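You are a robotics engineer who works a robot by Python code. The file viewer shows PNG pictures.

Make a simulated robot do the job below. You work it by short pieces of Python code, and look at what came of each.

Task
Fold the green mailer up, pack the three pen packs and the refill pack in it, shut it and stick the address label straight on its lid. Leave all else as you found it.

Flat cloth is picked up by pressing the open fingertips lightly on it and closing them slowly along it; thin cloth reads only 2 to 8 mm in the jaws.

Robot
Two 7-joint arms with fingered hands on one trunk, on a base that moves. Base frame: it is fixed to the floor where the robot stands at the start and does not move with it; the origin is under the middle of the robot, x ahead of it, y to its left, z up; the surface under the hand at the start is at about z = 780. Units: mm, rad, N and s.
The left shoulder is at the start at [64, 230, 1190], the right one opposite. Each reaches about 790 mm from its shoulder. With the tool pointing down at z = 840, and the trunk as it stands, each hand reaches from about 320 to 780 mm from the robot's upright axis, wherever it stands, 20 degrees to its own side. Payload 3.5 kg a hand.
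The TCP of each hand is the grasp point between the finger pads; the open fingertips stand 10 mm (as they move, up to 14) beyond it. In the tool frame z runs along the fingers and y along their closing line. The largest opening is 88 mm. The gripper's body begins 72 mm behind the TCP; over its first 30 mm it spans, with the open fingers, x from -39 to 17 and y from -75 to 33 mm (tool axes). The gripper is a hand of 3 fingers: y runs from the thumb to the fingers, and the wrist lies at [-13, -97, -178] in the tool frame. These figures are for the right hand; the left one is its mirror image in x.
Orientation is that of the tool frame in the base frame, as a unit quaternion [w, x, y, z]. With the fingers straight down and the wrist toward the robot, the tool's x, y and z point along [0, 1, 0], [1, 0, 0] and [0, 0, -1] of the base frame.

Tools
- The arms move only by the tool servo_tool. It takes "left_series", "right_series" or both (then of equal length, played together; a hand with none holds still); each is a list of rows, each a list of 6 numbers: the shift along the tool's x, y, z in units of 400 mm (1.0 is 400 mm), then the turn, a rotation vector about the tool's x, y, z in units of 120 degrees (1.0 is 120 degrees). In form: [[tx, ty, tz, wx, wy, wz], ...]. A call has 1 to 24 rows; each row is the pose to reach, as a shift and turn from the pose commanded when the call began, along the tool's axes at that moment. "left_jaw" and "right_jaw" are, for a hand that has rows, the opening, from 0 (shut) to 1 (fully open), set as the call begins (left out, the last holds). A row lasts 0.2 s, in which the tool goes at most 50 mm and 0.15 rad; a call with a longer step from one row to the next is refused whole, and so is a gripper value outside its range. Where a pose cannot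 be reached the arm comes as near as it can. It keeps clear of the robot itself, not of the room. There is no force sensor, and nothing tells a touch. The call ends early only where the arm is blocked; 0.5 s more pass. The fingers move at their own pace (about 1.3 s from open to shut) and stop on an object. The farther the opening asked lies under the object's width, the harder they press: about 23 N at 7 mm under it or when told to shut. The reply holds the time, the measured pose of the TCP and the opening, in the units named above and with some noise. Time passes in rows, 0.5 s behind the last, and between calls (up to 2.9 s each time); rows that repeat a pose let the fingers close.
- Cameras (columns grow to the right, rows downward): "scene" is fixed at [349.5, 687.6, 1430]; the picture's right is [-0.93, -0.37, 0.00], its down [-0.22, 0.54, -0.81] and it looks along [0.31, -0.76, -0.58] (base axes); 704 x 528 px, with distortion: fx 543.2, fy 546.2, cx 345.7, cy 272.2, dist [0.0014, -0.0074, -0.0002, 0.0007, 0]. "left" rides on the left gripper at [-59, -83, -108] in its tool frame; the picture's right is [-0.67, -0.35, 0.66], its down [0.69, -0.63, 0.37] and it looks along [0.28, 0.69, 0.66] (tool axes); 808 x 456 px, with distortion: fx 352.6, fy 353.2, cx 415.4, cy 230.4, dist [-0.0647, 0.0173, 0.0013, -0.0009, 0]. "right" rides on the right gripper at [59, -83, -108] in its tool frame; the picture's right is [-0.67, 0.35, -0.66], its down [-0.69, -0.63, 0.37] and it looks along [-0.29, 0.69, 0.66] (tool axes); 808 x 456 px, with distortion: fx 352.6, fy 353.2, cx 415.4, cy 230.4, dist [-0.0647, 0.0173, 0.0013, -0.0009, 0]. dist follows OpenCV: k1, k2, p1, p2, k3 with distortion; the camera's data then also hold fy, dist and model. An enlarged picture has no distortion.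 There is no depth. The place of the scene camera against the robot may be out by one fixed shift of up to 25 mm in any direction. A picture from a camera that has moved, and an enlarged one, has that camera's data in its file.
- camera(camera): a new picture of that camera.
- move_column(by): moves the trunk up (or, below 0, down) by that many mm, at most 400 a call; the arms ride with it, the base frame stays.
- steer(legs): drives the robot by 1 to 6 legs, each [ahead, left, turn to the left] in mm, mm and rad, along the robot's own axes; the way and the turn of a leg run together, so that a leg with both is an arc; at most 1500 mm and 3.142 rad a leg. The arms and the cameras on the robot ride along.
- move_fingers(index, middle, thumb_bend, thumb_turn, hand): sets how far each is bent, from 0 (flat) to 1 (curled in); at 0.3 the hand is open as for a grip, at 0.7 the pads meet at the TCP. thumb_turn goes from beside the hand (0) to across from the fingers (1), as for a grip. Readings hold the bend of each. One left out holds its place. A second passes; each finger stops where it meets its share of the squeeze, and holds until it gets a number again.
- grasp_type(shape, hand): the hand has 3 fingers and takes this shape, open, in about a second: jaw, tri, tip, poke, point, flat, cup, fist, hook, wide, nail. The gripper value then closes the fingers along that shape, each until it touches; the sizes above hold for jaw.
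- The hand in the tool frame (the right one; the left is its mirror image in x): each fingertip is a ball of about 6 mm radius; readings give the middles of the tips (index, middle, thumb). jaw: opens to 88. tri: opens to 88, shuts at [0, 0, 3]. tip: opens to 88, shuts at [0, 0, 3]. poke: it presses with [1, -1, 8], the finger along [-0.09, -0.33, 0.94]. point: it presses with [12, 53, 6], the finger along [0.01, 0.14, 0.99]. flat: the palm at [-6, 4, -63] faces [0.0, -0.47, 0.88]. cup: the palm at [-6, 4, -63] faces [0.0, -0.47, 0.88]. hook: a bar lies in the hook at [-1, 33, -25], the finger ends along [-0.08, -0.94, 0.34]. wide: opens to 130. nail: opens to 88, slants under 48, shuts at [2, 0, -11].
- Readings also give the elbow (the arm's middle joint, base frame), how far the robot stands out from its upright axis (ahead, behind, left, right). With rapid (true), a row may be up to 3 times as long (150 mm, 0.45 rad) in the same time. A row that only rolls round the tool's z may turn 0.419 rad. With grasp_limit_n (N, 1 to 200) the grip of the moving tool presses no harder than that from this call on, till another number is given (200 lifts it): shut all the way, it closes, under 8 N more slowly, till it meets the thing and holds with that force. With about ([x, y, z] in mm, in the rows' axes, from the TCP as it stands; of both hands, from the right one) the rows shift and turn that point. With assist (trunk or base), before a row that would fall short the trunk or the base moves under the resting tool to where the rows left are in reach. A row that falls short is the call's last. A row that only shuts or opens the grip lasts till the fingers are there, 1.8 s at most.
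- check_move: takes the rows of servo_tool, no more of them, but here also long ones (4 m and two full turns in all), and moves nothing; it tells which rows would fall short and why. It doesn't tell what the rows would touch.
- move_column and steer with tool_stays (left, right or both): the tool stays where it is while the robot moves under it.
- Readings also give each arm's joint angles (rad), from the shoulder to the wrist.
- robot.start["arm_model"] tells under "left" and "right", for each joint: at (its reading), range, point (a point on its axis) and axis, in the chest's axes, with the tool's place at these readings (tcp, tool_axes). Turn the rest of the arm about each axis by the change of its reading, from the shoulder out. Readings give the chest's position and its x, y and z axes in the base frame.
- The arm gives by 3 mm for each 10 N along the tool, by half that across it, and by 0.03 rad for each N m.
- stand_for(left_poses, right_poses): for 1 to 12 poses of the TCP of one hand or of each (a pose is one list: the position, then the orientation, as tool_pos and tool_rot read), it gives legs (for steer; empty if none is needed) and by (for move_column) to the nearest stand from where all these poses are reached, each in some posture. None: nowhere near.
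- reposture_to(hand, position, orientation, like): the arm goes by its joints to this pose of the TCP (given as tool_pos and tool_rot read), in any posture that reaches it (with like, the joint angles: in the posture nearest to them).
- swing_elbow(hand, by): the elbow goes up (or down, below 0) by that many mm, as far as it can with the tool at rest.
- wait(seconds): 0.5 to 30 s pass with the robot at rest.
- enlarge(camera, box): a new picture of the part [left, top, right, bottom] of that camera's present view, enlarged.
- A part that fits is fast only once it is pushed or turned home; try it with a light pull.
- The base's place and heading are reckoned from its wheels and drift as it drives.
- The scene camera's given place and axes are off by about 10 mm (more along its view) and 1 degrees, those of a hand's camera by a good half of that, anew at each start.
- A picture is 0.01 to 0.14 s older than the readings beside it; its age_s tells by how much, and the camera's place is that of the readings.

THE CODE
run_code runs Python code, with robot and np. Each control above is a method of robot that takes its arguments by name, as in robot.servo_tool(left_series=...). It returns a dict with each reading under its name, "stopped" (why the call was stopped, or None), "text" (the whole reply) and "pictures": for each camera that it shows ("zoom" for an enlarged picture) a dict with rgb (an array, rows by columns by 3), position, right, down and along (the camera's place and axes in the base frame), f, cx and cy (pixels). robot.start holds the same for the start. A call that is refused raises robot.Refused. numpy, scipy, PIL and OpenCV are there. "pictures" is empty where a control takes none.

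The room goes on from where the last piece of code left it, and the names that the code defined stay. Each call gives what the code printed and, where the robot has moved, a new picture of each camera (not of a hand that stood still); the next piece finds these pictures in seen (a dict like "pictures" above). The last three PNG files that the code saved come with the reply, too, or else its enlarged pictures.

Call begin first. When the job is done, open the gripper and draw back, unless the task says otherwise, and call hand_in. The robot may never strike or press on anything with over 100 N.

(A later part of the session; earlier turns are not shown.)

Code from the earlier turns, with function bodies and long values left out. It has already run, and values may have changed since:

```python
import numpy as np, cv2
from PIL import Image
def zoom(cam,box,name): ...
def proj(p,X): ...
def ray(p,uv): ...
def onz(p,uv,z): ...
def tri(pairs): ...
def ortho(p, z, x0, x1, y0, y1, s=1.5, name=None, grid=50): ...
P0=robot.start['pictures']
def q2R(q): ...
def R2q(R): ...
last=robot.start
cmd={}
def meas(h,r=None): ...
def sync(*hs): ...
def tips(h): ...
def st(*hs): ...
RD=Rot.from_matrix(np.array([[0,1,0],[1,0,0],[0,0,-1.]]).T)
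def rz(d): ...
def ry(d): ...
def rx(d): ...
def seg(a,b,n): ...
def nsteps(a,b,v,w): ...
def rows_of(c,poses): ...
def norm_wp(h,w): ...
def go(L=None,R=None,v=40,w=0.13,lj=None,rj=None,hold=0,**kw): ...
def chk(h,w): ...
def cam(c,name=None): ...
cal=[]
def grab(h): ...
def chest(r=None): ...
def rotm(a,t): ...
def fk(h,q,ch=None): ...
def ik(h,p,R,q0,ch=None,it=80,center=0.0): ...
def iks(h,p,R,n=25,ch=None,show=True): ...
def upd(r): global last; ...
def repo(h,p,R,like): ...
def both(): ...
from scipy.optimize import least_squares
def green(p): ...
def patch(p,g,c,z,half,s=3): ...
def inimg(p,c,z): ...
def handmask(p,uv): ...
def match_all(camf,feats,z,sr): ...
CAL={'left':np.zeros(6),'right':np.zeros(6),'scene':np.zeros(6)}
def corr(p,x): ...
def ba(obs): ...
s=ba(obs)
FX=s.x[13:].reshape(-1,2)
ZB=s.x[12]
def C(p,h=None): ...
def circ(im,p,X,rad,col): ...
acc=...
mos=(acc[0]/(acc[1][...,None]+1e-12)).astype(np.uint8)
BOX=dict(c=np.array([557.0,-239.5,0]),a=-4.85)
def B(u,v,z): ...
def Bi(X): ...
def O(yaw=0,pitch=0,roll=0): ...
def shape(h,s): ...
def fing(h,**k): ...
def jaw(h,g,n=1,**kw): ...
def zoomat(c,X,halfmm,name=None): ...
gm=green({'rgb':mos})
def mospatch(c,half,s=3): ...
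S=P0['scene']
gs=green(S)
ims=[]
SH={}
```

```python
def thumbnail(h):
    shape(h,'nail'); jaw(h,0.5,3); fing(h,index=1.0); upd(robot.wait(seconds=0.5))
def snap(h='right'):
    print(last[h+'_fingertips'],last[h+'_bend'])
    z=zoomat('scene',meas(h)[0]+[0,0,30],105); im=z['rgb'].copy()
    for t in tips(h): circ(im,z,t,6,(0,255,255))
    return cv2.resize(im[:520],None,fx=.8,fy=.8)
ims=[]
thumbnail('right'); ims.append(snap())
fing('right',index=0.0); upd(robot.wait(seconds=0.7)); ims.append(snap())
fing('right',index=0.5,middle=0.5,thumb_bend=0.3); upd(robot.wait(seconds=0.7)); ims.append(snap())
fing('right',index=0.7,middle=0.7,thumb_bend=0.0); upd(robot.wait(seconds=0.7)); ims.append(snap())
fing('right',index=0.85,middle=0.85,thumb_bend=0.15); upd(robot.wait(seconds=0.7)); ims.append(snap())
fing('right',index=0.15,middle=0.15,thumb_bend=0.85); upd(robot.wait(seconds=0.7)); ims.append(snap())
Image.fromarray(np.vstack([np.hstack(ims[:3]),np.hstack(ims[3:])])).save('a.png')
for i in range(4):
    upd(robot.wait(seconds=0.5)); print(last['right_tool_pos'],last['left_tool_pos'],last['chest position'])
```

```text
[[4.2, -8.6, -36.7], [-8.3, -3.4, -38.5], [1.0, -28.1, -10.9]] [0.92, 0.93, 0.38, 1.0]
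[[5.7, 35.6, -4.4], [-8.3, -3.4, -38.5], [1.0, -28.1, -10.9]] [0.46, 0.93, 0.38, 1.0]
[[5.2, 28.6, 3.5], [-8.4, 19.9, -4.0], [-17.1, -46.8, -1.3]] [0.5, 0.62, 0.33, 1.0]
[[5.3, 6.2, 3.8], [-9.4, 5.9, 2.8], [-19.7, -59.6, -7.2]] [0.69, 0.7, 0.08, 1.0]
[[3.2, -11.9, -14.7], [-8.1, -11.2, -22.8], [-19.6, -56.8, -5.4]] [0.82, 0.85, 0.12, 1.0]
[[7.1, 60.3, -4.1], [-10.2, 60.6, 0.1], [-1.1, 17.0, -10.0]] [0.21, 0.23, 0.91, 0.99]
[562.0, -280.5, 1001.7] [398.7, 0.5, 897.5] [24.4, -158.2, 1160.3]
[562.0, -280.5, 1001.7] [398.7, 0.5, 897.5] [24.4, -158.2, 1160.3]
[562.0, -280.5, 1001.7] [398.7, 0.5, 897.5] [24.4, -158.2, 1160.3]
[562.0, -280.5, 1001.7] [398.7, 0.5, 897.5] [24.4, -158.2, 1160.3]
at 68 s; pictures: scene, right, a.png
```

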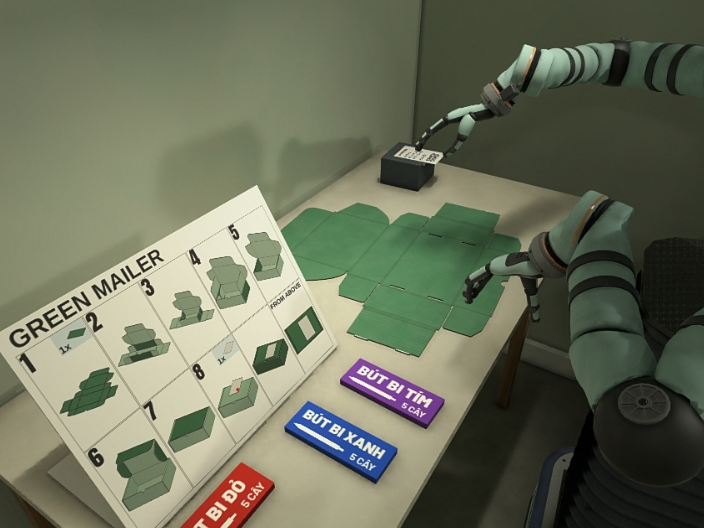

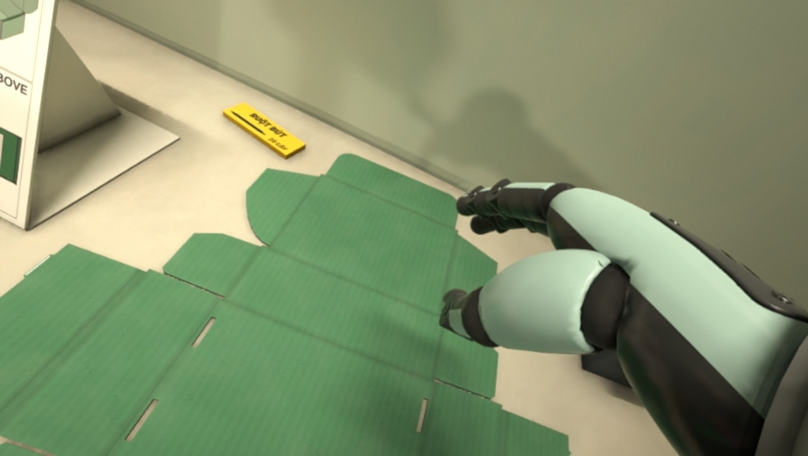

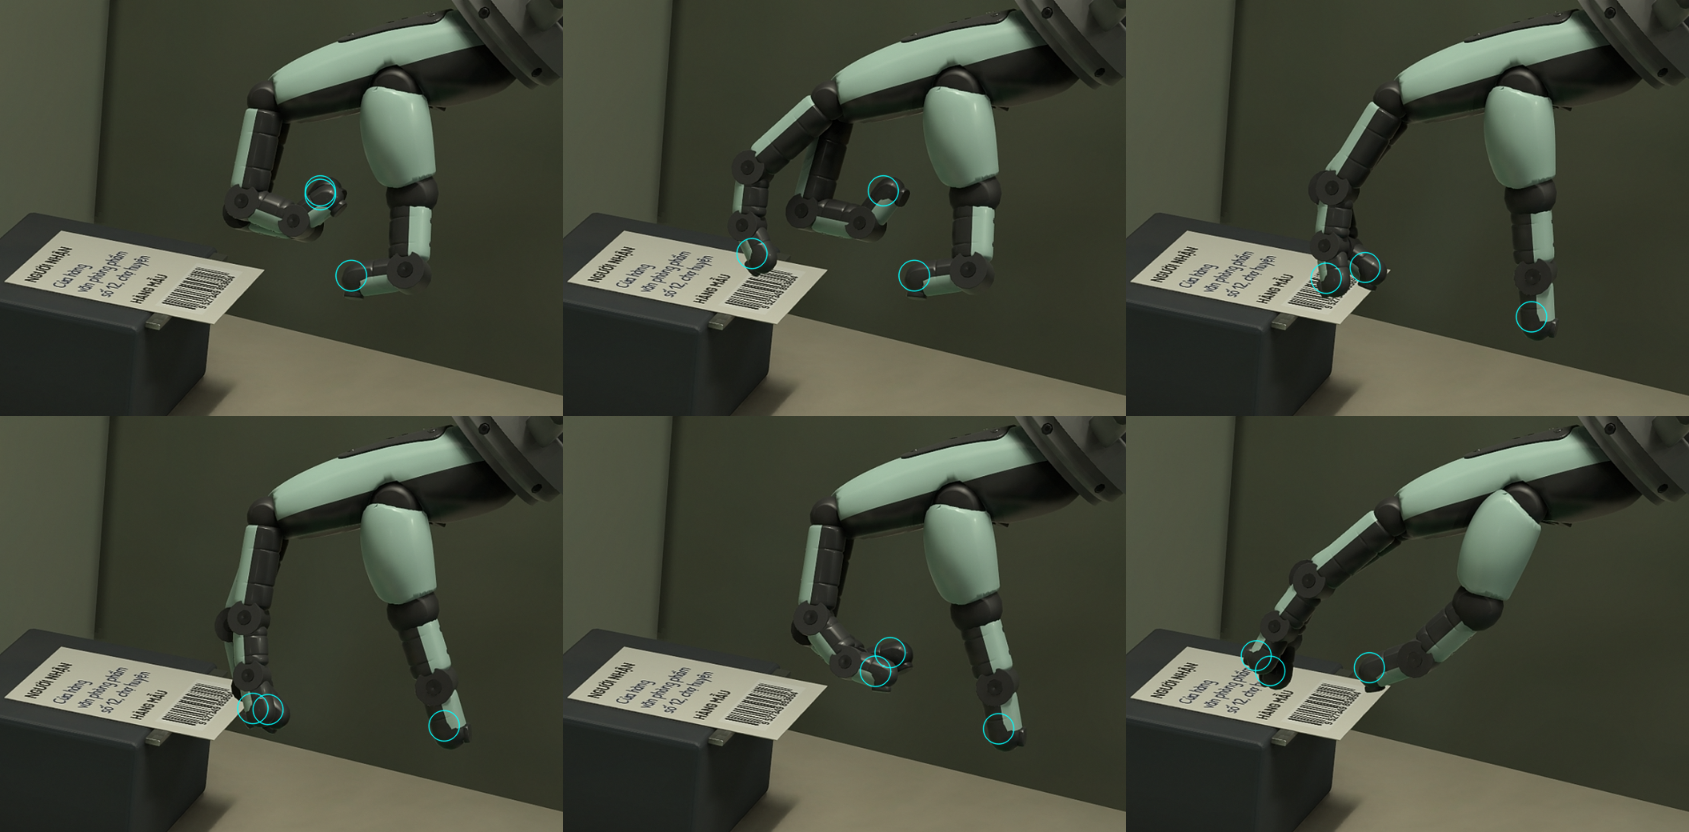

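```python
thumbnail('right'); print(last['right_fingertips'],last['right_bend'])
sync()
go(R=(B(-110,-200,880),O(80)))
go(L=(B(0,55,830),O(-45)))
sync()
go(L=(B(0,55,798),O(-45)),v=15)
for z in np.arange(796,786,-1.5):
    go(L=(B(0,55,z),None),hold=1); print(z,last['left_tool_pos'],tips('left')[:,2].round(1),last['left_fingertips'],last['chest position'])
st()
```

```text
[[4.2, -9.8, -37.2], [-8.1, -3.4, -38.8], [0.6, -28.0, -10.7]] [0.92, 0.93, 0.38, 1.0]
796.0 [565.2, -184.8, 797.2] [795.  794.5 796.2] [[-4.9, 48.5, 1.9], [8.8, 50.2, 2.4], [0.2, -49.5, 1.3]] [24.4, -158.2, 1161.9]
794.5 [564.4, -183.9, 794.3] [792.1 791.6 793.3] [[-4.9, 48.5, 1.9], [8.8, 50.2, 2.4], [0.2, -49.5, 1.3]] [24.3, -158.2, 1161.9]
793.0 [563.7, -186.2, 793.3] [791.1 790.6 792.3] [[-4.9, 48.5, 1.9], [8.8, 50.2, 2.4], [0.2, -49.5, 1.3]] [24.4, -158.2, 1161.9]
791.5 [563.4, -186.3, 792.8] [790.8 789.3 791.6] [[-4.9, 48.5, 1.9], [9.9, 49.9, 3.5], [0.2, -49.5, 1.3]] [24.4, -159.3, 1161.1]
790.0 [563.6, -186.0, 792.5] [790.6 789.1 791.2] [[-4.9, 48.5, 1.9], [9.1, 49.6, 3.5], [0.2, -49.5, 1.3]] [24.2, -159.3, 1161.1]
788.5 [563.6, -185.5, 792.2] [790.5 788.9 790.7] [[-4.9, 48.5, 1.9], [9.1, 49.6, 3.5], [0.2, -49.5, 1.3]] [23.9, -159.3, 1161.1]
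787.0 [563.3, -185.7, 792.3] [790.8 789.3 790.6] [[-4.9, 48.5, 1.9], [9.1, 49.6, 3.5], [0.2, -49.5, 1.3]] [23.6, -159.4, 1161.1]
left pos [ 563.3 -185.7  792.3] err [ 1.6 -1.   5.3] rerr [-0.4 -0.4 -0.2] gap 87.8 bend [0.3, 0.3, 0.3, 0.97] 
   q [0.995, 0.457, -0.976, 1.367, 1.121, -1.044, 0.473] elbow [339.3, 127.6, 997.4]
right pos [ 428.4 -429.9  878.6] err [-0.5  1.3  0.6] rerr [0. 0. 0.] gap 29.8 bend [1.0, 0.93, 0.38, 1.0] 
   q [0.819, 1.347, -0.909, 1.902, 2.135, -1.04, -0.576] elbow [176.0, -675.4, 1120.2]
at 83 s; pictures: scene, right, left
```

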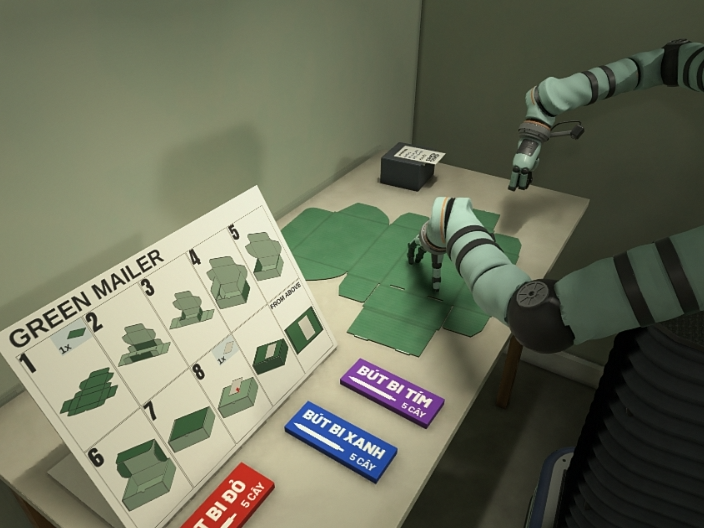

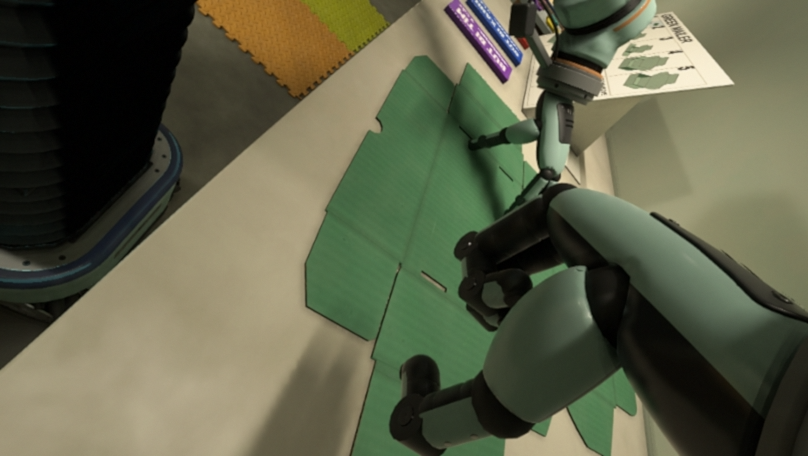

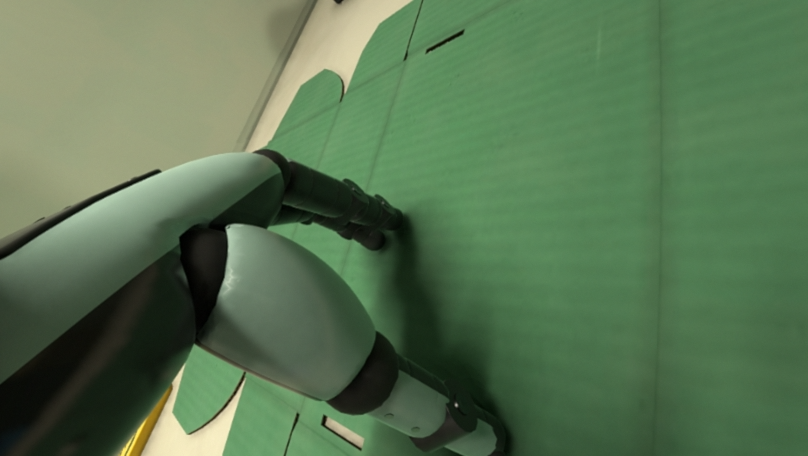

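```python
go(L=(B(0,55,789),None))
def tp(h,i,X,R,off=None):
    off=np.array(last[h+'_fingertips'][i]) if off is None else np.array(off)
    return (np.array(X,float)-R.apply(off),R)
TN=np.array(last['right_fingertips'][2]); print(TN)
go(R=tp('right',2,B(-108,-197,800),O(88),TN),v=20,hold=1)
print(Bi(tips('right')[2]))
for z in np.arange(792,783,-1.5):
    go(R=tp('right',2,B(-108,-197,z),O(88),TN),hold=1); print(z,Bi(tips('right')[2]),(meas('right')[0]-cmd['right'][0]).round(1),last['right_fingertips'][2])
z=zoomat('right',tips('right')[2],50,'a.png')
z=zoomat('left',tips('right')[2],60,'b.png')
```

```text
[  0.6 -28.  -10.7]
[-107.156 -198.154  800.916]
792.0 [-107.571 -196.814  793.812] [0.2 0.1 1.7] [0.6, -28.0, -10.7]
790.5 [-107.713 -196.324  791.112] [0.1 0.6 0.5] [0.6, -28.0, -10.7]
789.0 [-106.405 -194.005  790.112] [1.6 2.8 1. ] [0.6, -28.0, -10.7]
787.5 [-107.634 -193.708  790.412] [0.4 3.2 2.8] [0.6, -28.0, -10.7]
786.0 [-107.252 -193.475  786.712] [0.8 3.4 0.6] [0.6, -28.0, -10.7]
784.5 [-107.159 -194.571  785.212] [0.8 2.3 0.6] [0.6, -28.0, -10.7]
at 89 s; pictures: scene, right, a.png, b.png
```

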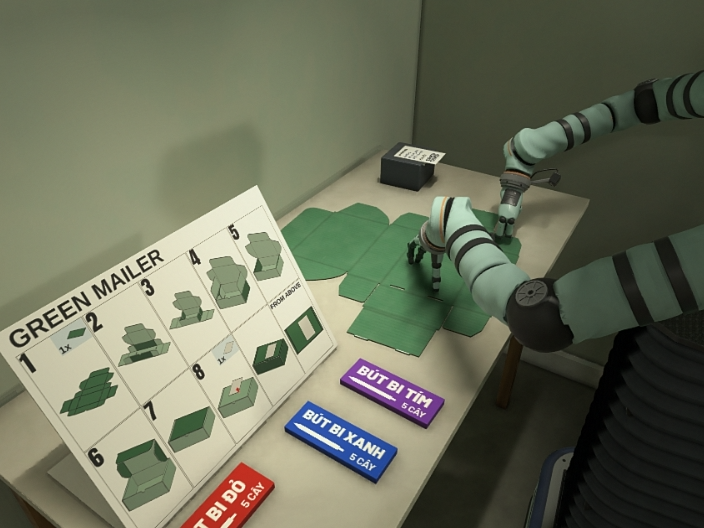

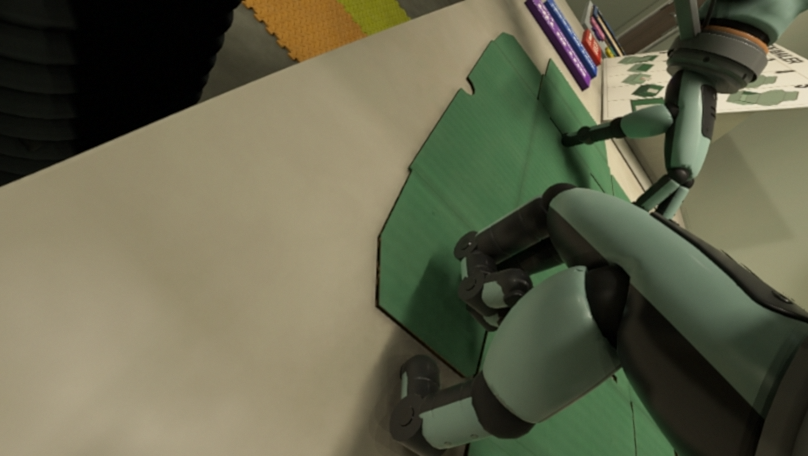

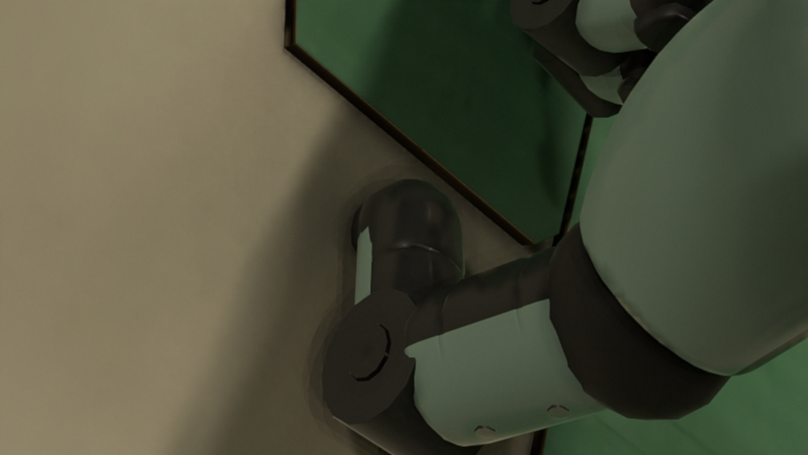

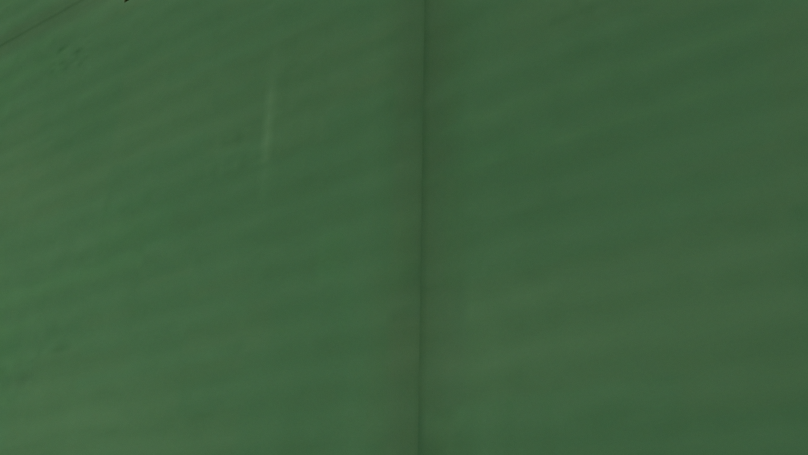

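```python
for z in (783,781.5,780):
    go(R=tp('right',2,B(-108,-197,z),O(88),TN),hold=1); print(z,Bi(tips('right')[2]),(meas('right')[0]-cmd['right'][0]).round(1),last['right_fingertips'][2],np.degrees((meas('right')[1]*cmd['right'][1].inv()).as_rotvec()).round(1))
z=zoomat('right',tips('right')[2],50,'a.png')
```

```text
783 [-107.607 -194.658  785.123] [0.4 2.2 1.9] [0.6, -28.0, -10.7] [-0.5  0.   0.3]
781.5 [-106.324 -194.294  786.678] [-0.7  2.5  4.2] [-1.8, -27.8, -11.4] [-0.6  0.   0.3]
780 [-106.846 -195.92   787.783] [0.6 1.6 6.1] [0.1, -28.7, -12.1] [-0.6 -0.1  0.4]
at 90 s; pictures: scene, a.png
```

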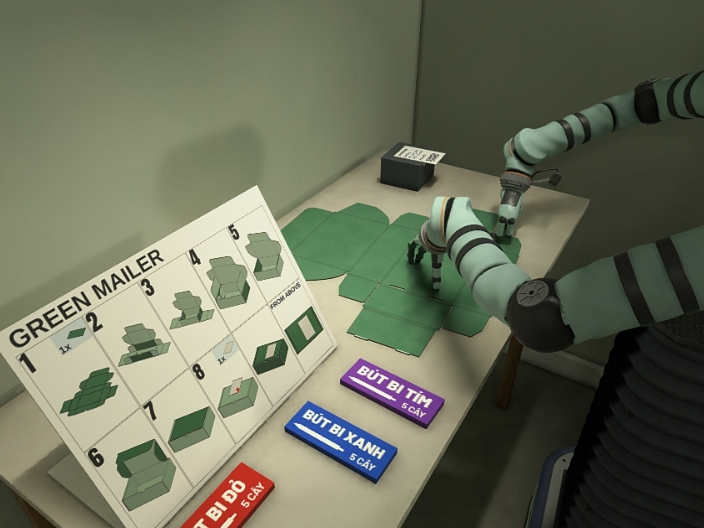

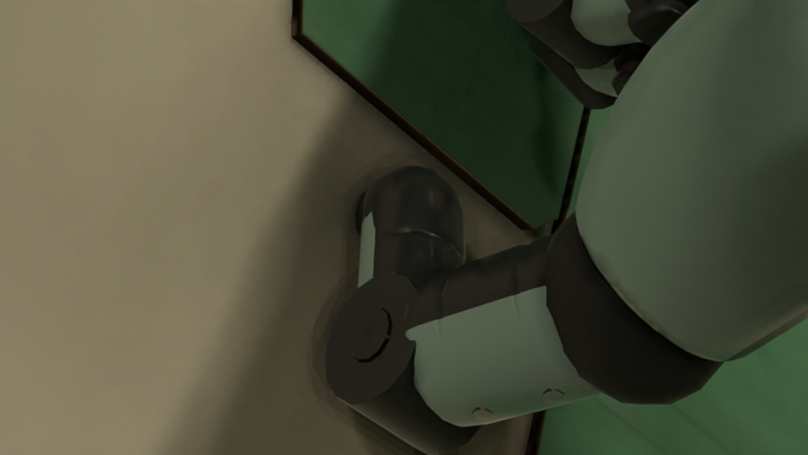

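```python
go(R=tp('right',2,B(-108,-197,783.5),O(88),TN))
ims=[]
for v in (-189,-185,-181):
    go(R=tp('right',2,B(-108,v,783.5),O(88),TN),v=3); print(v,Bi(tips('right')[2]),(meas('right')[0]-cmd['right'][0]).round(1),last['right_fingertips'][2])
    ims.append(zoomat('right',tips('right')[2],50)['rgb'][:450])
Image.fromarray(np.vstack(ims)).save('a.png')
```

```text
-189 [-106.838 -189.488  787.634] [-0.   0.5  3.1] [-0.5, -29.0, -11.5]
-185 [-108.031 -186.077  787.434] [-1.3 -0.   2.9] [-0.5, -29.0, -11.5]
-181 [-108.512 -183.024  787.258] [-1.4 -0.1  3.1] [-0.2, -29.9, -11.0]
at 93 s; pictures: scene, right, a.png
```

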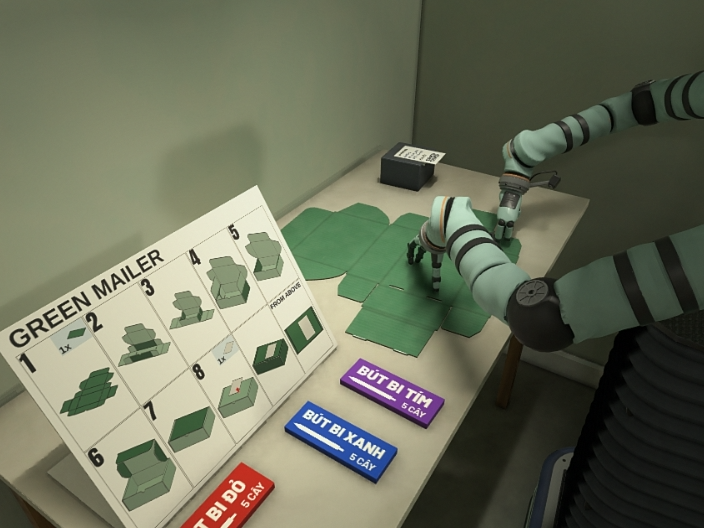

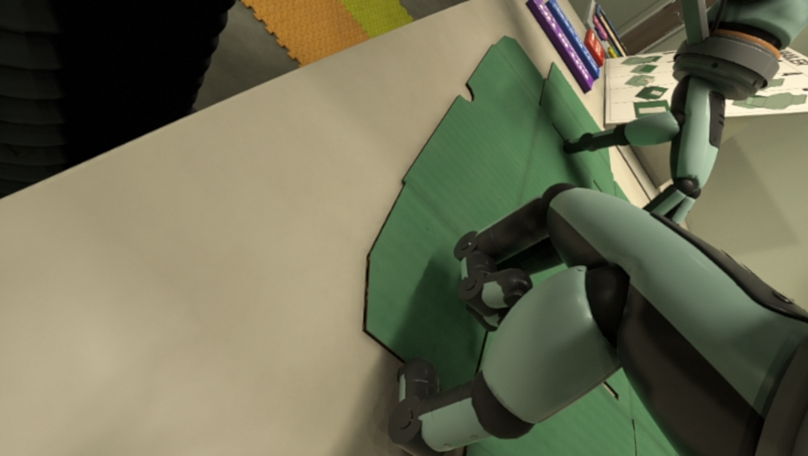

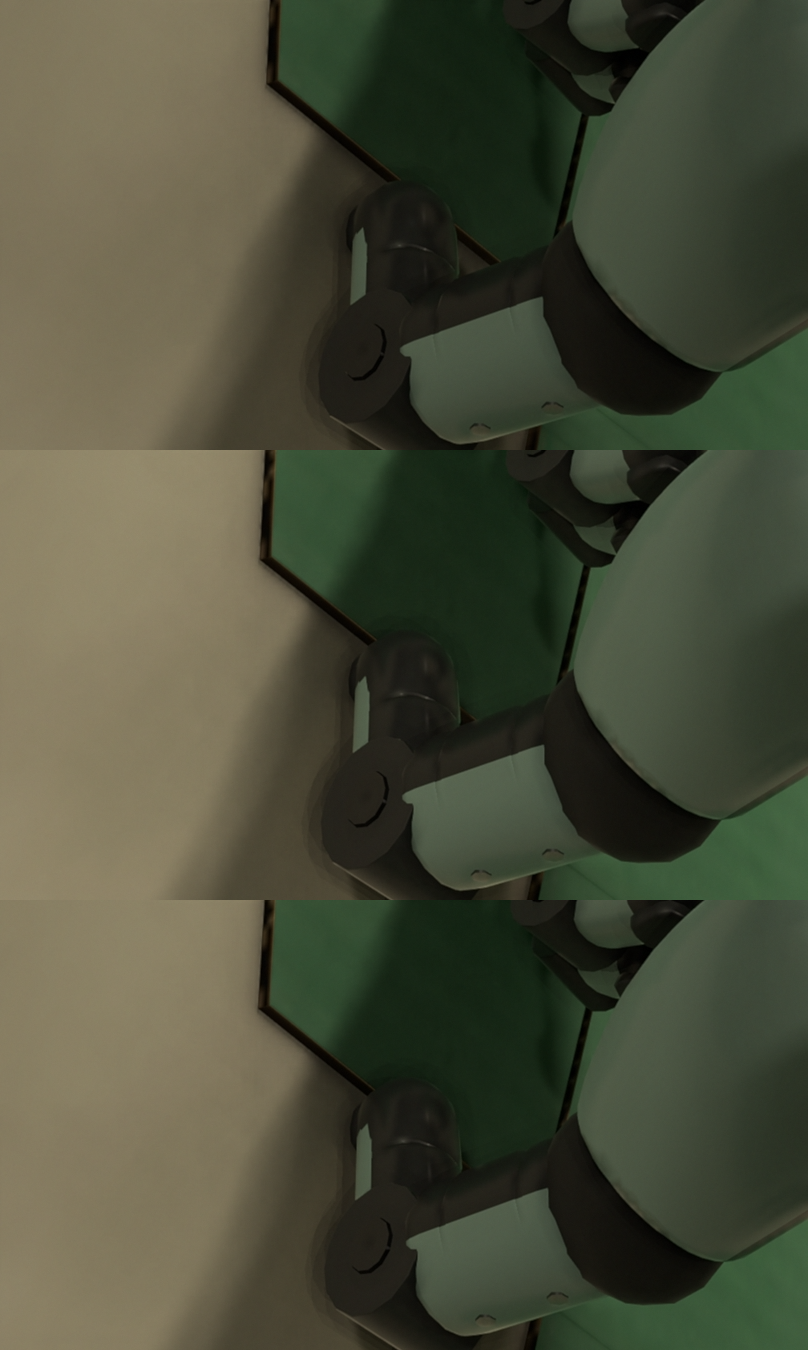

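```python
ims=[]
for v,z in ((-180.5,792),(-179,802)):
    go(R=tp('right',2,B(-108,v,z),O(88),TN),v=3); print(v,Bi(tips('right')[2]),(meas('right')[0]-cmd['right'][0]).round(1),last['right_fingertips'][2])
    ims.append(zoomat('right',tips('right')[2],50)['rgb'][:450])
Image.fromarray(np.vstack(ims)).save('a.png')
```

```text
-180.5 [-108.123 -180.477  793.116] [-0.1  1.   1.1] [0.7, -29.0, -10.6]
-179 [-105.739 -178.134  803.517] [1.8 1.9 1.4] [0.1, -29.2, -10.7]
at 95 s; pictures: scene, right, a.png
```

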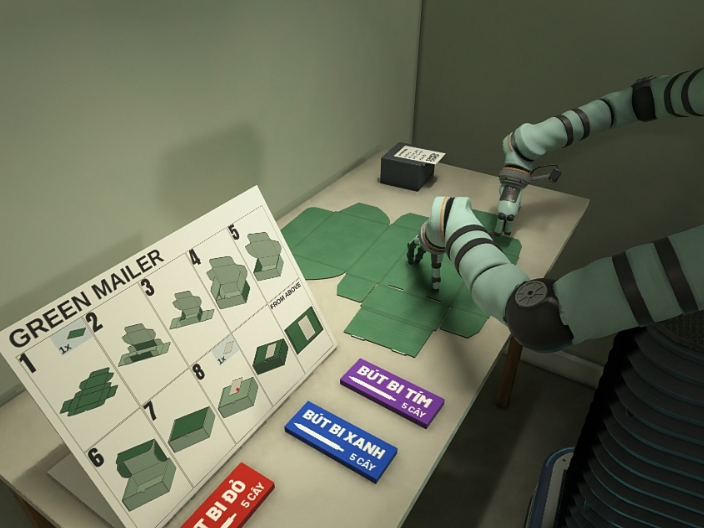

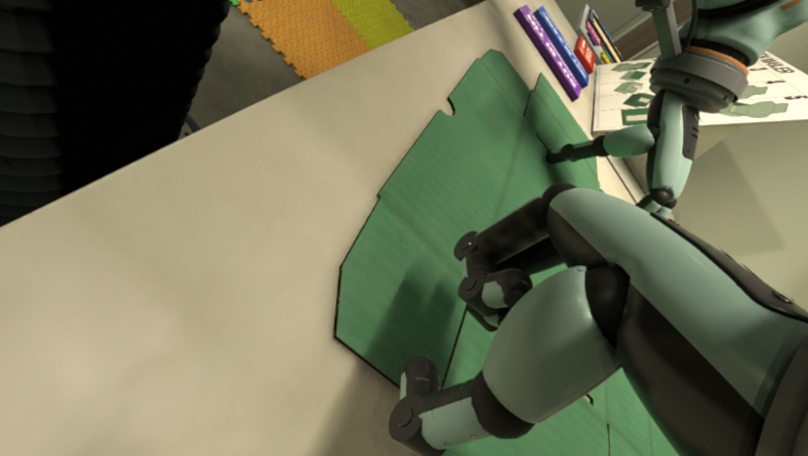

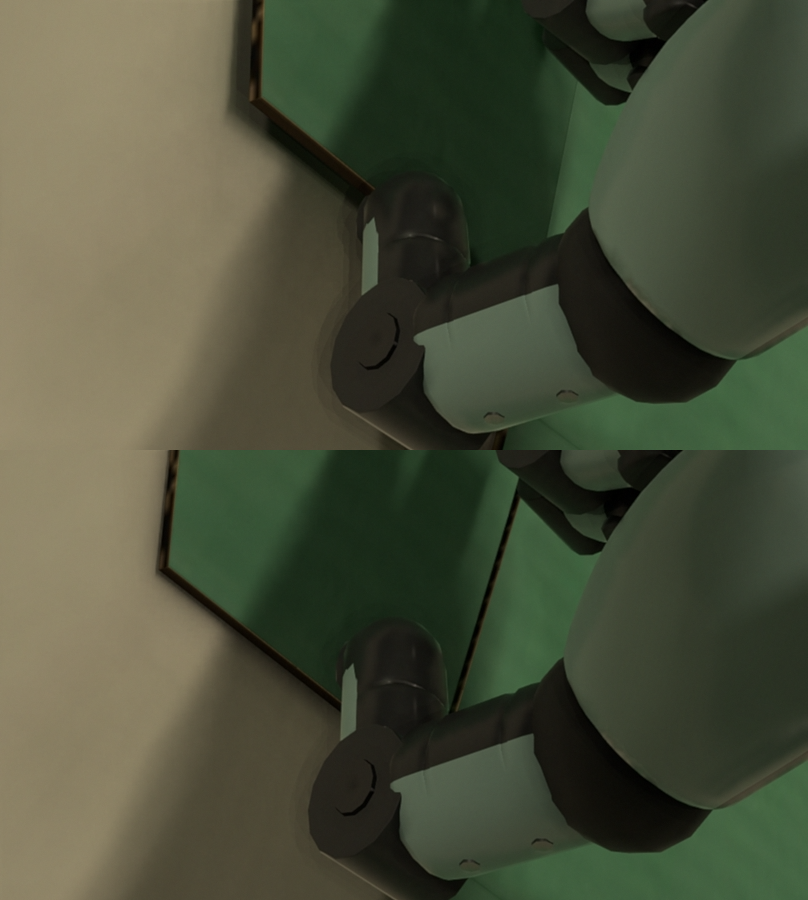

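```python
BOX0=dict(c=BOX['c'].copy(),a=BOX['a'])
FB=np.array([Bi([*c,0])[:2] for c in FX])
def patchB(p,g,uv0,half,z=None,s=3):
    n=int(2*half*s); a=(np.arange(n)+.5)/s-half
    U,V=np.meshgrid(uv0[0]-a,uv0[1]-a,indexing='ij')
    X=BOX['c']+rz(BOX['a']).apply(np.stack([U,V,np.full((n,n),z or ZB)],-1).reshape(-1,3))
    uv=proj(p,X.reshape(n,n,3)).astype(np.float32)
    return cv2.remap(g,uv[...,0],uv[...,1],cv2.INTER_LINEAR,borderValue=-1)
def mosB(uv0,half,s=3):
    n=int(2*half*s); a=(np.arange(n)+.5)/s-half
    U,V=np.meshgrid(uv0[0]-a,uv0[1]-a,indexing='ij')
    X=(BOX0['c']+rz(BOX0['a']).apply(np.stack([U,V,0*U],-1).reshape(-1,3))).reshape(n,n,3)
    return cv2.remap(gm,((60-X[...,1])*2-.5).astype(np.float32),((940-X[...,0])*2-.5).astype(np.float32),cv2.INTER_LINEAR)
def locate(cams=('scene','left','right'),sr=14,sel=None,apply=True,thr=0.88):
    ps=[C(cam(c),c) for c in cams]; a0=dict(BOX)
    for it in range(2):
        src=[];dst=[];who=[]
        for c,p in zip(cams,ps):
            g=green(p)
            for j,f in enumerate(FB):
                if sel and not sel(f): continue
                I=patchB(p,g,f,16+sr)
                if I.min()<0: continue
                M=cv2.matchTemplate(I,mosB(f,16),cv2.TM_CCOEFF_NORMED); a,b=np.unravel_index(M.argmax(),M.shape)
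                if M.max()<thr or a in(0,M.shape[0]-1) or b in (0,M.shape[1]-1): continue
                src.append(f); dst.append(B(f[0]-(a/3-sr),f[1]-(b/3-sr),0)[:2]); who.append(c[0]+str(j))
        if len(src)<2: print('too few',who); BOX.update(a0); return
        src=np.array(src);dst=np.array(dst)
        f=lambda x:(x[:2]+rz(x[2]).apply(np.c_[src,0*src[:,0]])[:,:2]-dst).ravel()
        s=least_squares(f,[*BOX['c'][:2],BOX['a']],loss='cauchy'); BOX['c']=np.r_[s.x[:2],0];BOX['a']=s.x[2]; sr=5
    e=np.linalg.norm(s.fun.reshape(-1,2),axis=1)
    print('box',s.x.round(1),'n',len(src),'med',np.median(e).round(1),[(w,round(x,1)) for w,x in zip(who,e.tolist()) if x>2.5])
    if not apply: BOX.update(a0)
print(FB.round(0).tolist())
locate(('scene',),apply=False); locate(('right',),apply=False); locate()
st()
```

```text
[[-78.0, 269.0], [60.0, 271.0], [-140.0, 178.0], [-153.0, 152.0], [-147.0, -12.0], [-145.0, -173.0], [-133.0, -193.0], [-69.0, -281.0], [66.0, -280.0], [-42.0, -122.0], [35.0, -119.0], [-43.0, 99.0], [35.0, 100.0], [130.0, -192.0], [148.0, -118.0], [147.0, 103.0], [261.0, -179.0], [262.0, 168.0], [127.0, 179.0], [72.0, 178.0], [76.0, -191.0], [-82.0, 183.0], [358.0, -102.0], [354.0, 89.0], [291.0, -111.0], [288.0, 100.0]]
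box [ 557.9 -237.    -5.9] n 16 med 0.9 []
box [ 558.5 -235.4   -5.7] n 7 med 0.4 []
box [ 557.9 -236.3   -5.9] n 27 med 1.3 [('s6', 3.0), ('l14', 3.4), ('l16', 4.7), ('l17', 3.5), ('l24', 4.6)]
left pos [ 564.6 -185.5  792.6] err [ 2.9 -0.8  3.6] rerr [-0.1 -0.1 -0. ] gap 87.8 bend [0.3, 0.3, 0.3, 0.97] 
   q [0.998, 0.459, -0.977, 1.368, 1.124, -1.052, 0.48] elbow [337.9, 127.3, 996.4]
right pos [ 440.  -379.1  792.7] err [1.8 1.9 1.4] rerr [-0.2  0.   0.3] gap 30.1 bend [1.0, 0.93, 0.38, 1.0] 
   q [0.799, 1.065, -0.991, 1.712, 1.997, -1.054, -0.703] elbow [212.0, -635.5, 1052.1]
at 95 s; pictures: none, as the robot has not moved
```

```python
locate(('scene','right'))
go(L=(B(0,55,815),None),R=tp('right',2,B(-108,-198,805),O(88),TN),v=15)
go(L=(B(-110,15,815),O(-75)))
go(L=(B(-110,15,786.5),None),v=8,hold=1)
go(R=tp('right',2,B(-106,-196,784),O(88),TN),v=8)
go(R=tp('right',2,B(-106,-183,784),O(88),TN),v=4)
st(); print(Bi(tips('right')[2]))
ims=[zoomat('right',tips('right')[2],50)['rgb'][:450,:800]]
for wps in ([(-182.5,787),(-181.5,790),(-180,793)],[(-178.5,796),(-176.5,799),(-174,802)]):
    go(R=[tp('right',2,B(-106,v,z),O(88),TN) for v,z in wps],v=5); print(Bi(tips('right')[2]),(meas('right')[0]-cmd['right'][0]).round(1),last['right_fingertips'][2])
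    ims.append(zoomat('right',tips('right')[2],50)['rgb'][:450,:800])
Image.fromarray(np.vstack(ims)).save('a.png')
```

```text
box [ 558.  -236.5   -5.9] n 22 med 1.1 [('s6', 2.9)]
left pos [ 450.7 -214.1  792.6] err [ 0.6 -3.9  6.1] rerr [-0.8 -0.2  0.1] gap 87.9 bend [0.3, 0.31, 0.3, 0.97] 
   q [0.941, 0.511, -1.061, 1.621, 1.382, -1.077, 0.052] elbow [325.2, 148.6, 986.4]
right pos [ 438.8 -380.2  776.9] err [ 0.7 -0.3  3.6] rerr [-0.3  0.   0.2] gap 30.8 bend [1.0, 0.93, 0.38, 1.0] 
   q [0.789, 1.042, -1.016, 1.676, 1.97, -1.012, -0.724] elbow [213.5, -632.3, 1044.7]
[-103.858 -184.809  787.877]
[-105.413 -184.55   793.03 ] [ 1.4 -2.   0.8] [1.7, -30.8, -9.8]
[-106.015 -172.944  803.505] [0.1 1.6 1.4] [0.7, -28.5, -10.8]
at 104 s; pictures: scene, right, left, a.png
```

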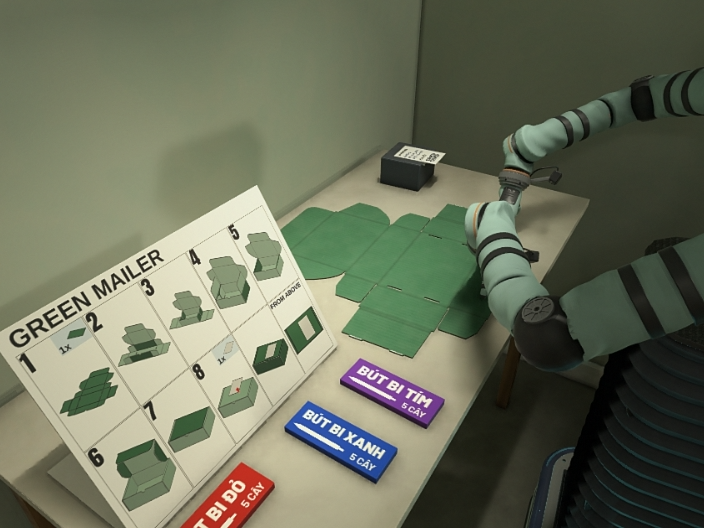

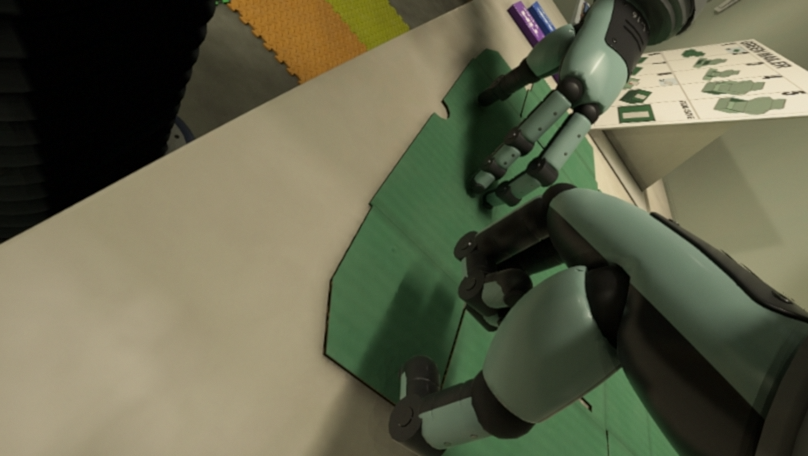

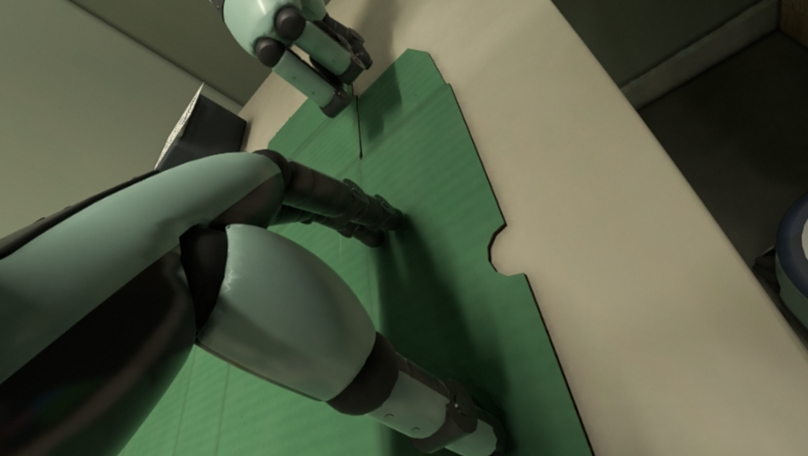

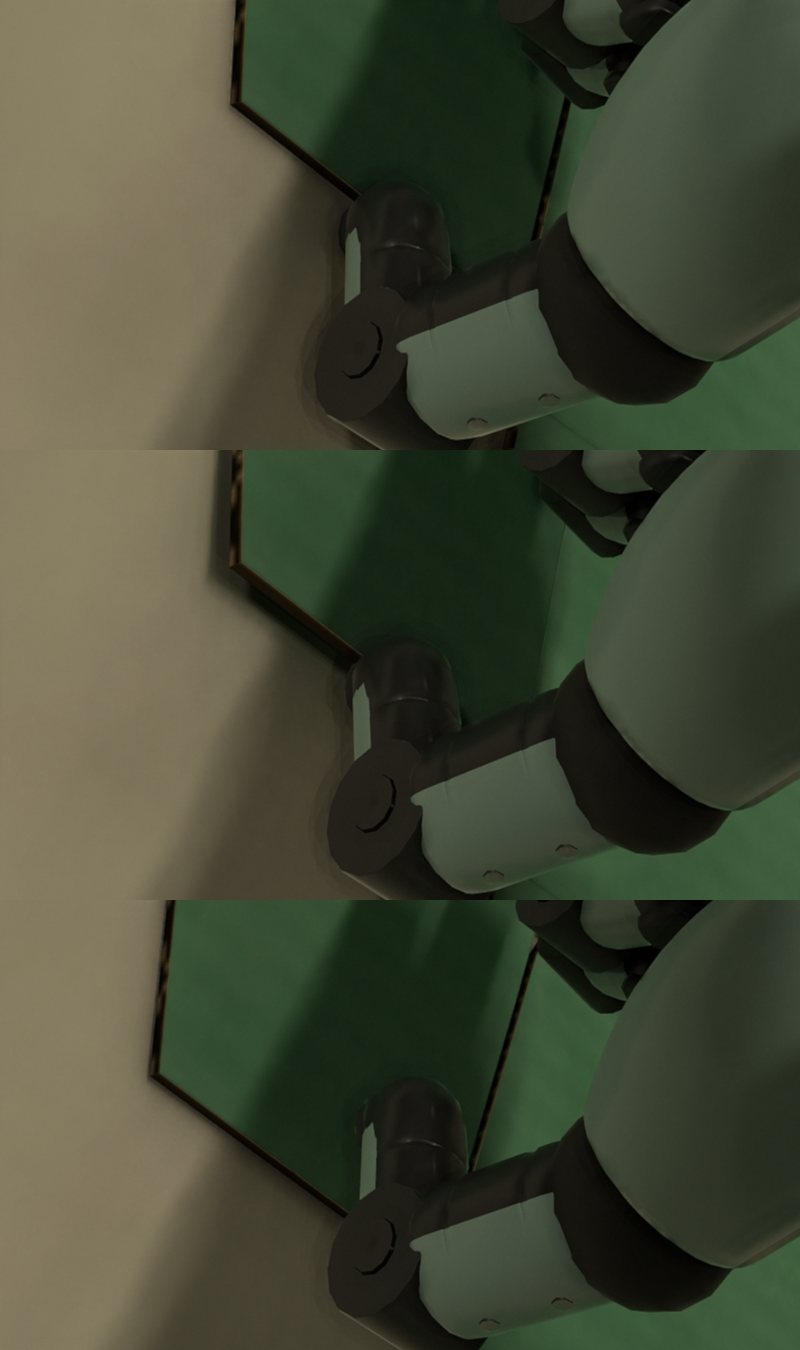

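```python
go(R=tp('right',2,B(-106,-200,840),O(88),TN),v=20)
def thumbonly(h):
    shape(h,'jaw'); jaw(h,1.0,3); fing(h,index=1.0,middle=1.0); fing(h,index=1.0,middle=1.0); fing(h,index=1.0,middle=1.0)
thumbonly('right'); TV=np.array(last['right_fingertips'][2]); print(last['right_fingertips'])
locate(('scene','right'))
print(chk('right',[tp('right',2,B(-106,-196,790),O(88,15),TV),tp('right',2,B(-106,-180,810),O(88,-30),TV)]))
go(R=tp('right',2,B(-106,-197,800),O(88,15),TV),v=20)
for z in (790,788,786,784.5):
    go(R=tp('right',2,B(-106,-197,z),O(88,15),TV),hold=1); print(z,Bi(tips('right')[2]),(meas('right')[0]-cmd['right'][0]).round(1),last['right_fingertips'][2])
z=zoomat('left',tips('right')[2],60,'a.png')
```

```text
[[5.2, 0.2, 2.0], [-7.8, -6.1, -48.9], [-0.4, -49.3, 1.5]]
box [ 558.8 -234.3   -6.5] n 24 med 1.3 [('s5', 2.6), ('s14', 2.6)]
every row is in reach
right fingertips at the last pose, as now bent (base frame): [[435.0, -356.0, 835.0], [443.0, -388.0, 876.0], [433.0, -400.0, 811.0]]
790 [-106.35  -195.973  791.898] [-0.2  2.2  1.5] [-0.1, -50.5, 1.4]
788 [-105.51  -196.28   788.798] [0.6 1.8 0.4] [-0.1, -50.5, 1.4]
786 [-105.588 -195.585  787.998] [0.6 2.5 1.6] [-0.1, -50.5, 1.4]
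784.5 [-106.029 -196.138  787.398] [0.1 2.  2.5] [-0.1, -50.5, 1.4]
at 115 s; pictures: scene, right, a.png
```

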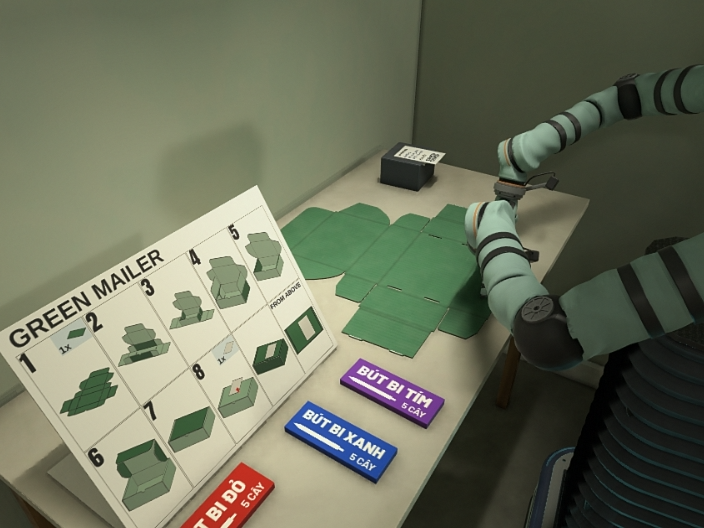

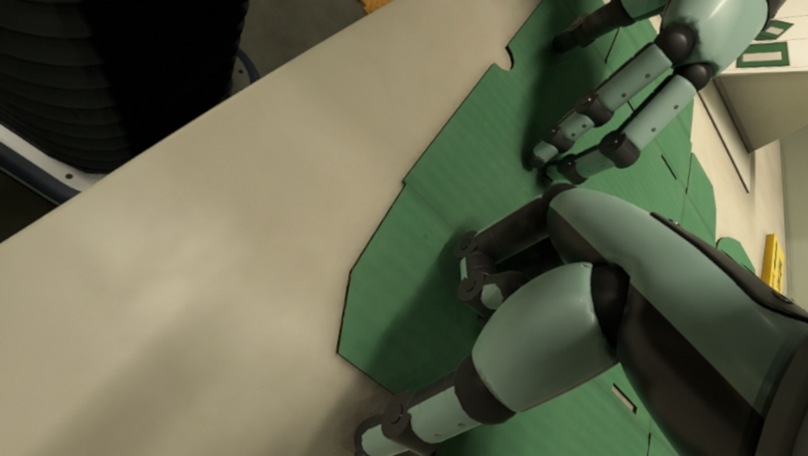

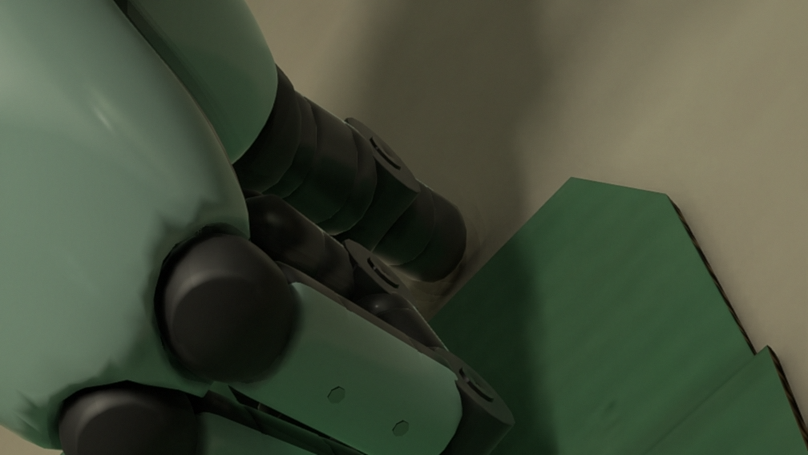

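```python
upd(robot.wait(seconds=0.5)); print(last['right_fingertips'])
TV=np.array(last['right_fingertips'][2])
go(R=tp('right',2,B(-106,-197,790),O(88,5),TV))
go(R=tp('right',2,B(-106,-194,785.5),O(88,5),TV),v=3)
go(R=tp('right',2,B(-106,-184,785.5),O(88,5),TV),v=4)
print(Bi(tips('right')[2]),(meas('right')[0]-cmd['right'][0]).round(1),last['right_fingertips'][2])
ims=[zoomat('left',tips('right')[2],60)['rgb'][:450,:800]]
W=[]
for k in range(1,11):
    th=np.radians(2.2*k); d=4.5-0.75*k; Rr=69+np.sqrt(6.5**2-max(0,abs(d)-1.5)**2)-3.5-0.25*k
    s_=Rr*np.cos(th)-d*np.sin(th); z_=Rr*np.sin(th)+d*np.cos(th)
    W.append(tp('right',2,B(-106,-112-s_,781.5+z_),O(88,5-4*k),TV))
go(R=W)
print(Bi(tips('right')[2]),(meas('right')[0]-cmd['right'][0]).round(1),last['right_fingertips'][2])
ims.append(zoomat('left',tips('right')[2],60)['rgb'][:450,:800])
Image.fromarray(np.vstack(ims)).save('a.png')
```

```text
[[3.7, -4.7, -48.4], [-7.8, -6.1, -48.9], [-0.1, -50.5, 1.4]]
[-106.639 -184.489  787.013] [-0.5  2.2  0.7] [0.1, -53.2, 1.2]
[-106.517 -176.891  805.835] [-0.7  1.5  0.7] [-0.1, -51.0, 0.7]
at 121 s; pictures: scene, right, a.png
```

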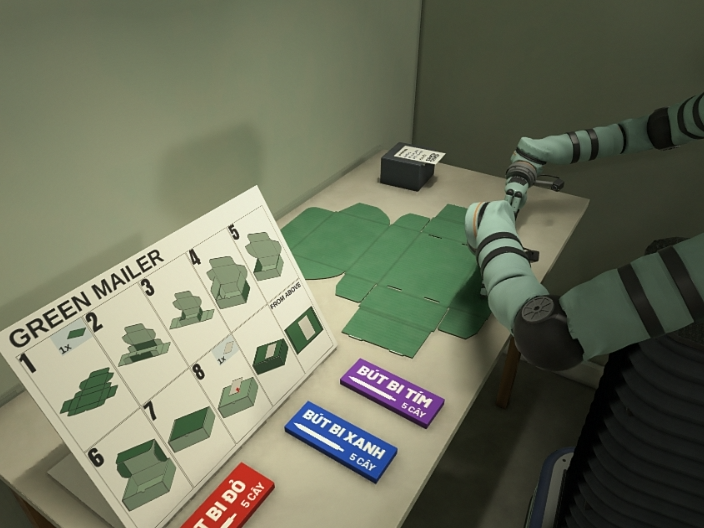

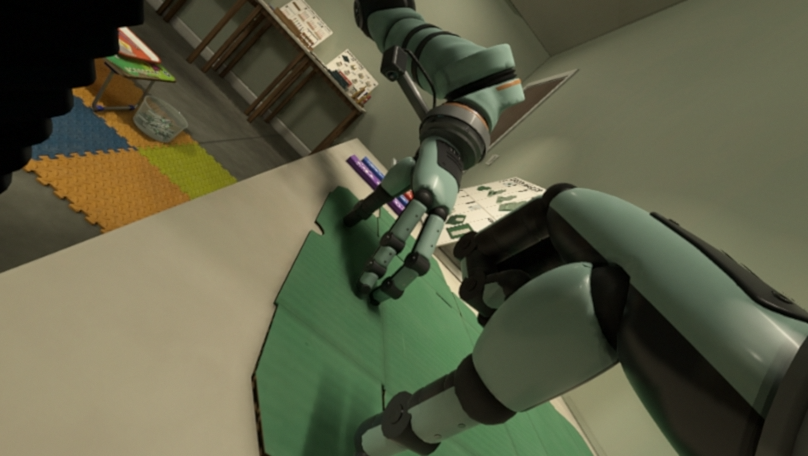

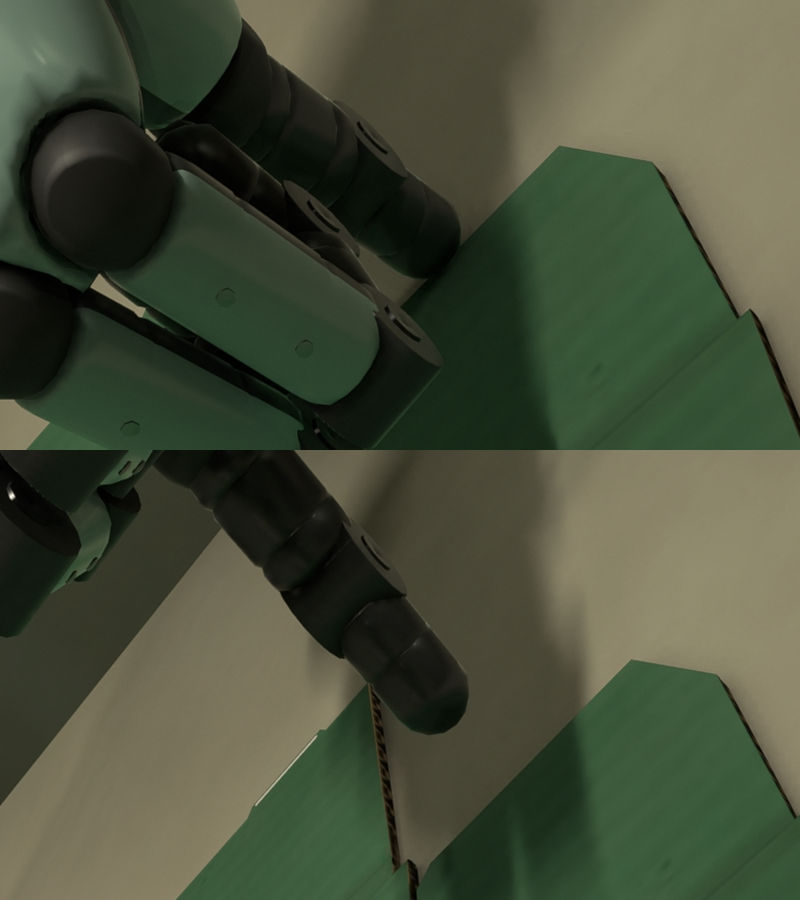

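```python
go(L=(B(-110,15,830),None),R=tp('right',2,B(-106,-200,870),O(80,0),TV),v=25)
shape('right','jaw')
go(L=(B(-90,150,950),O(-25,15)),R=(B(-90,-170,950),O(25,15)))
locate()
pl=C(cam('left'),'left'); pr=C(cam('right'),'right'); ps=C(cam('scene'),'scene')
ims=[ortho(p,779.5,150,550,-650,200,1.3,None,50) for p in (pl,pr)]
Image.fromarray(np.vstack(ims)).save('a.png')
```

```text
box [ 558.3 -234.    -6.5] n 35 med 1.1 [('l22', 2.6), ('r20', 4.0)]
at 125 s; pictures: scene, right, left, a.png
```

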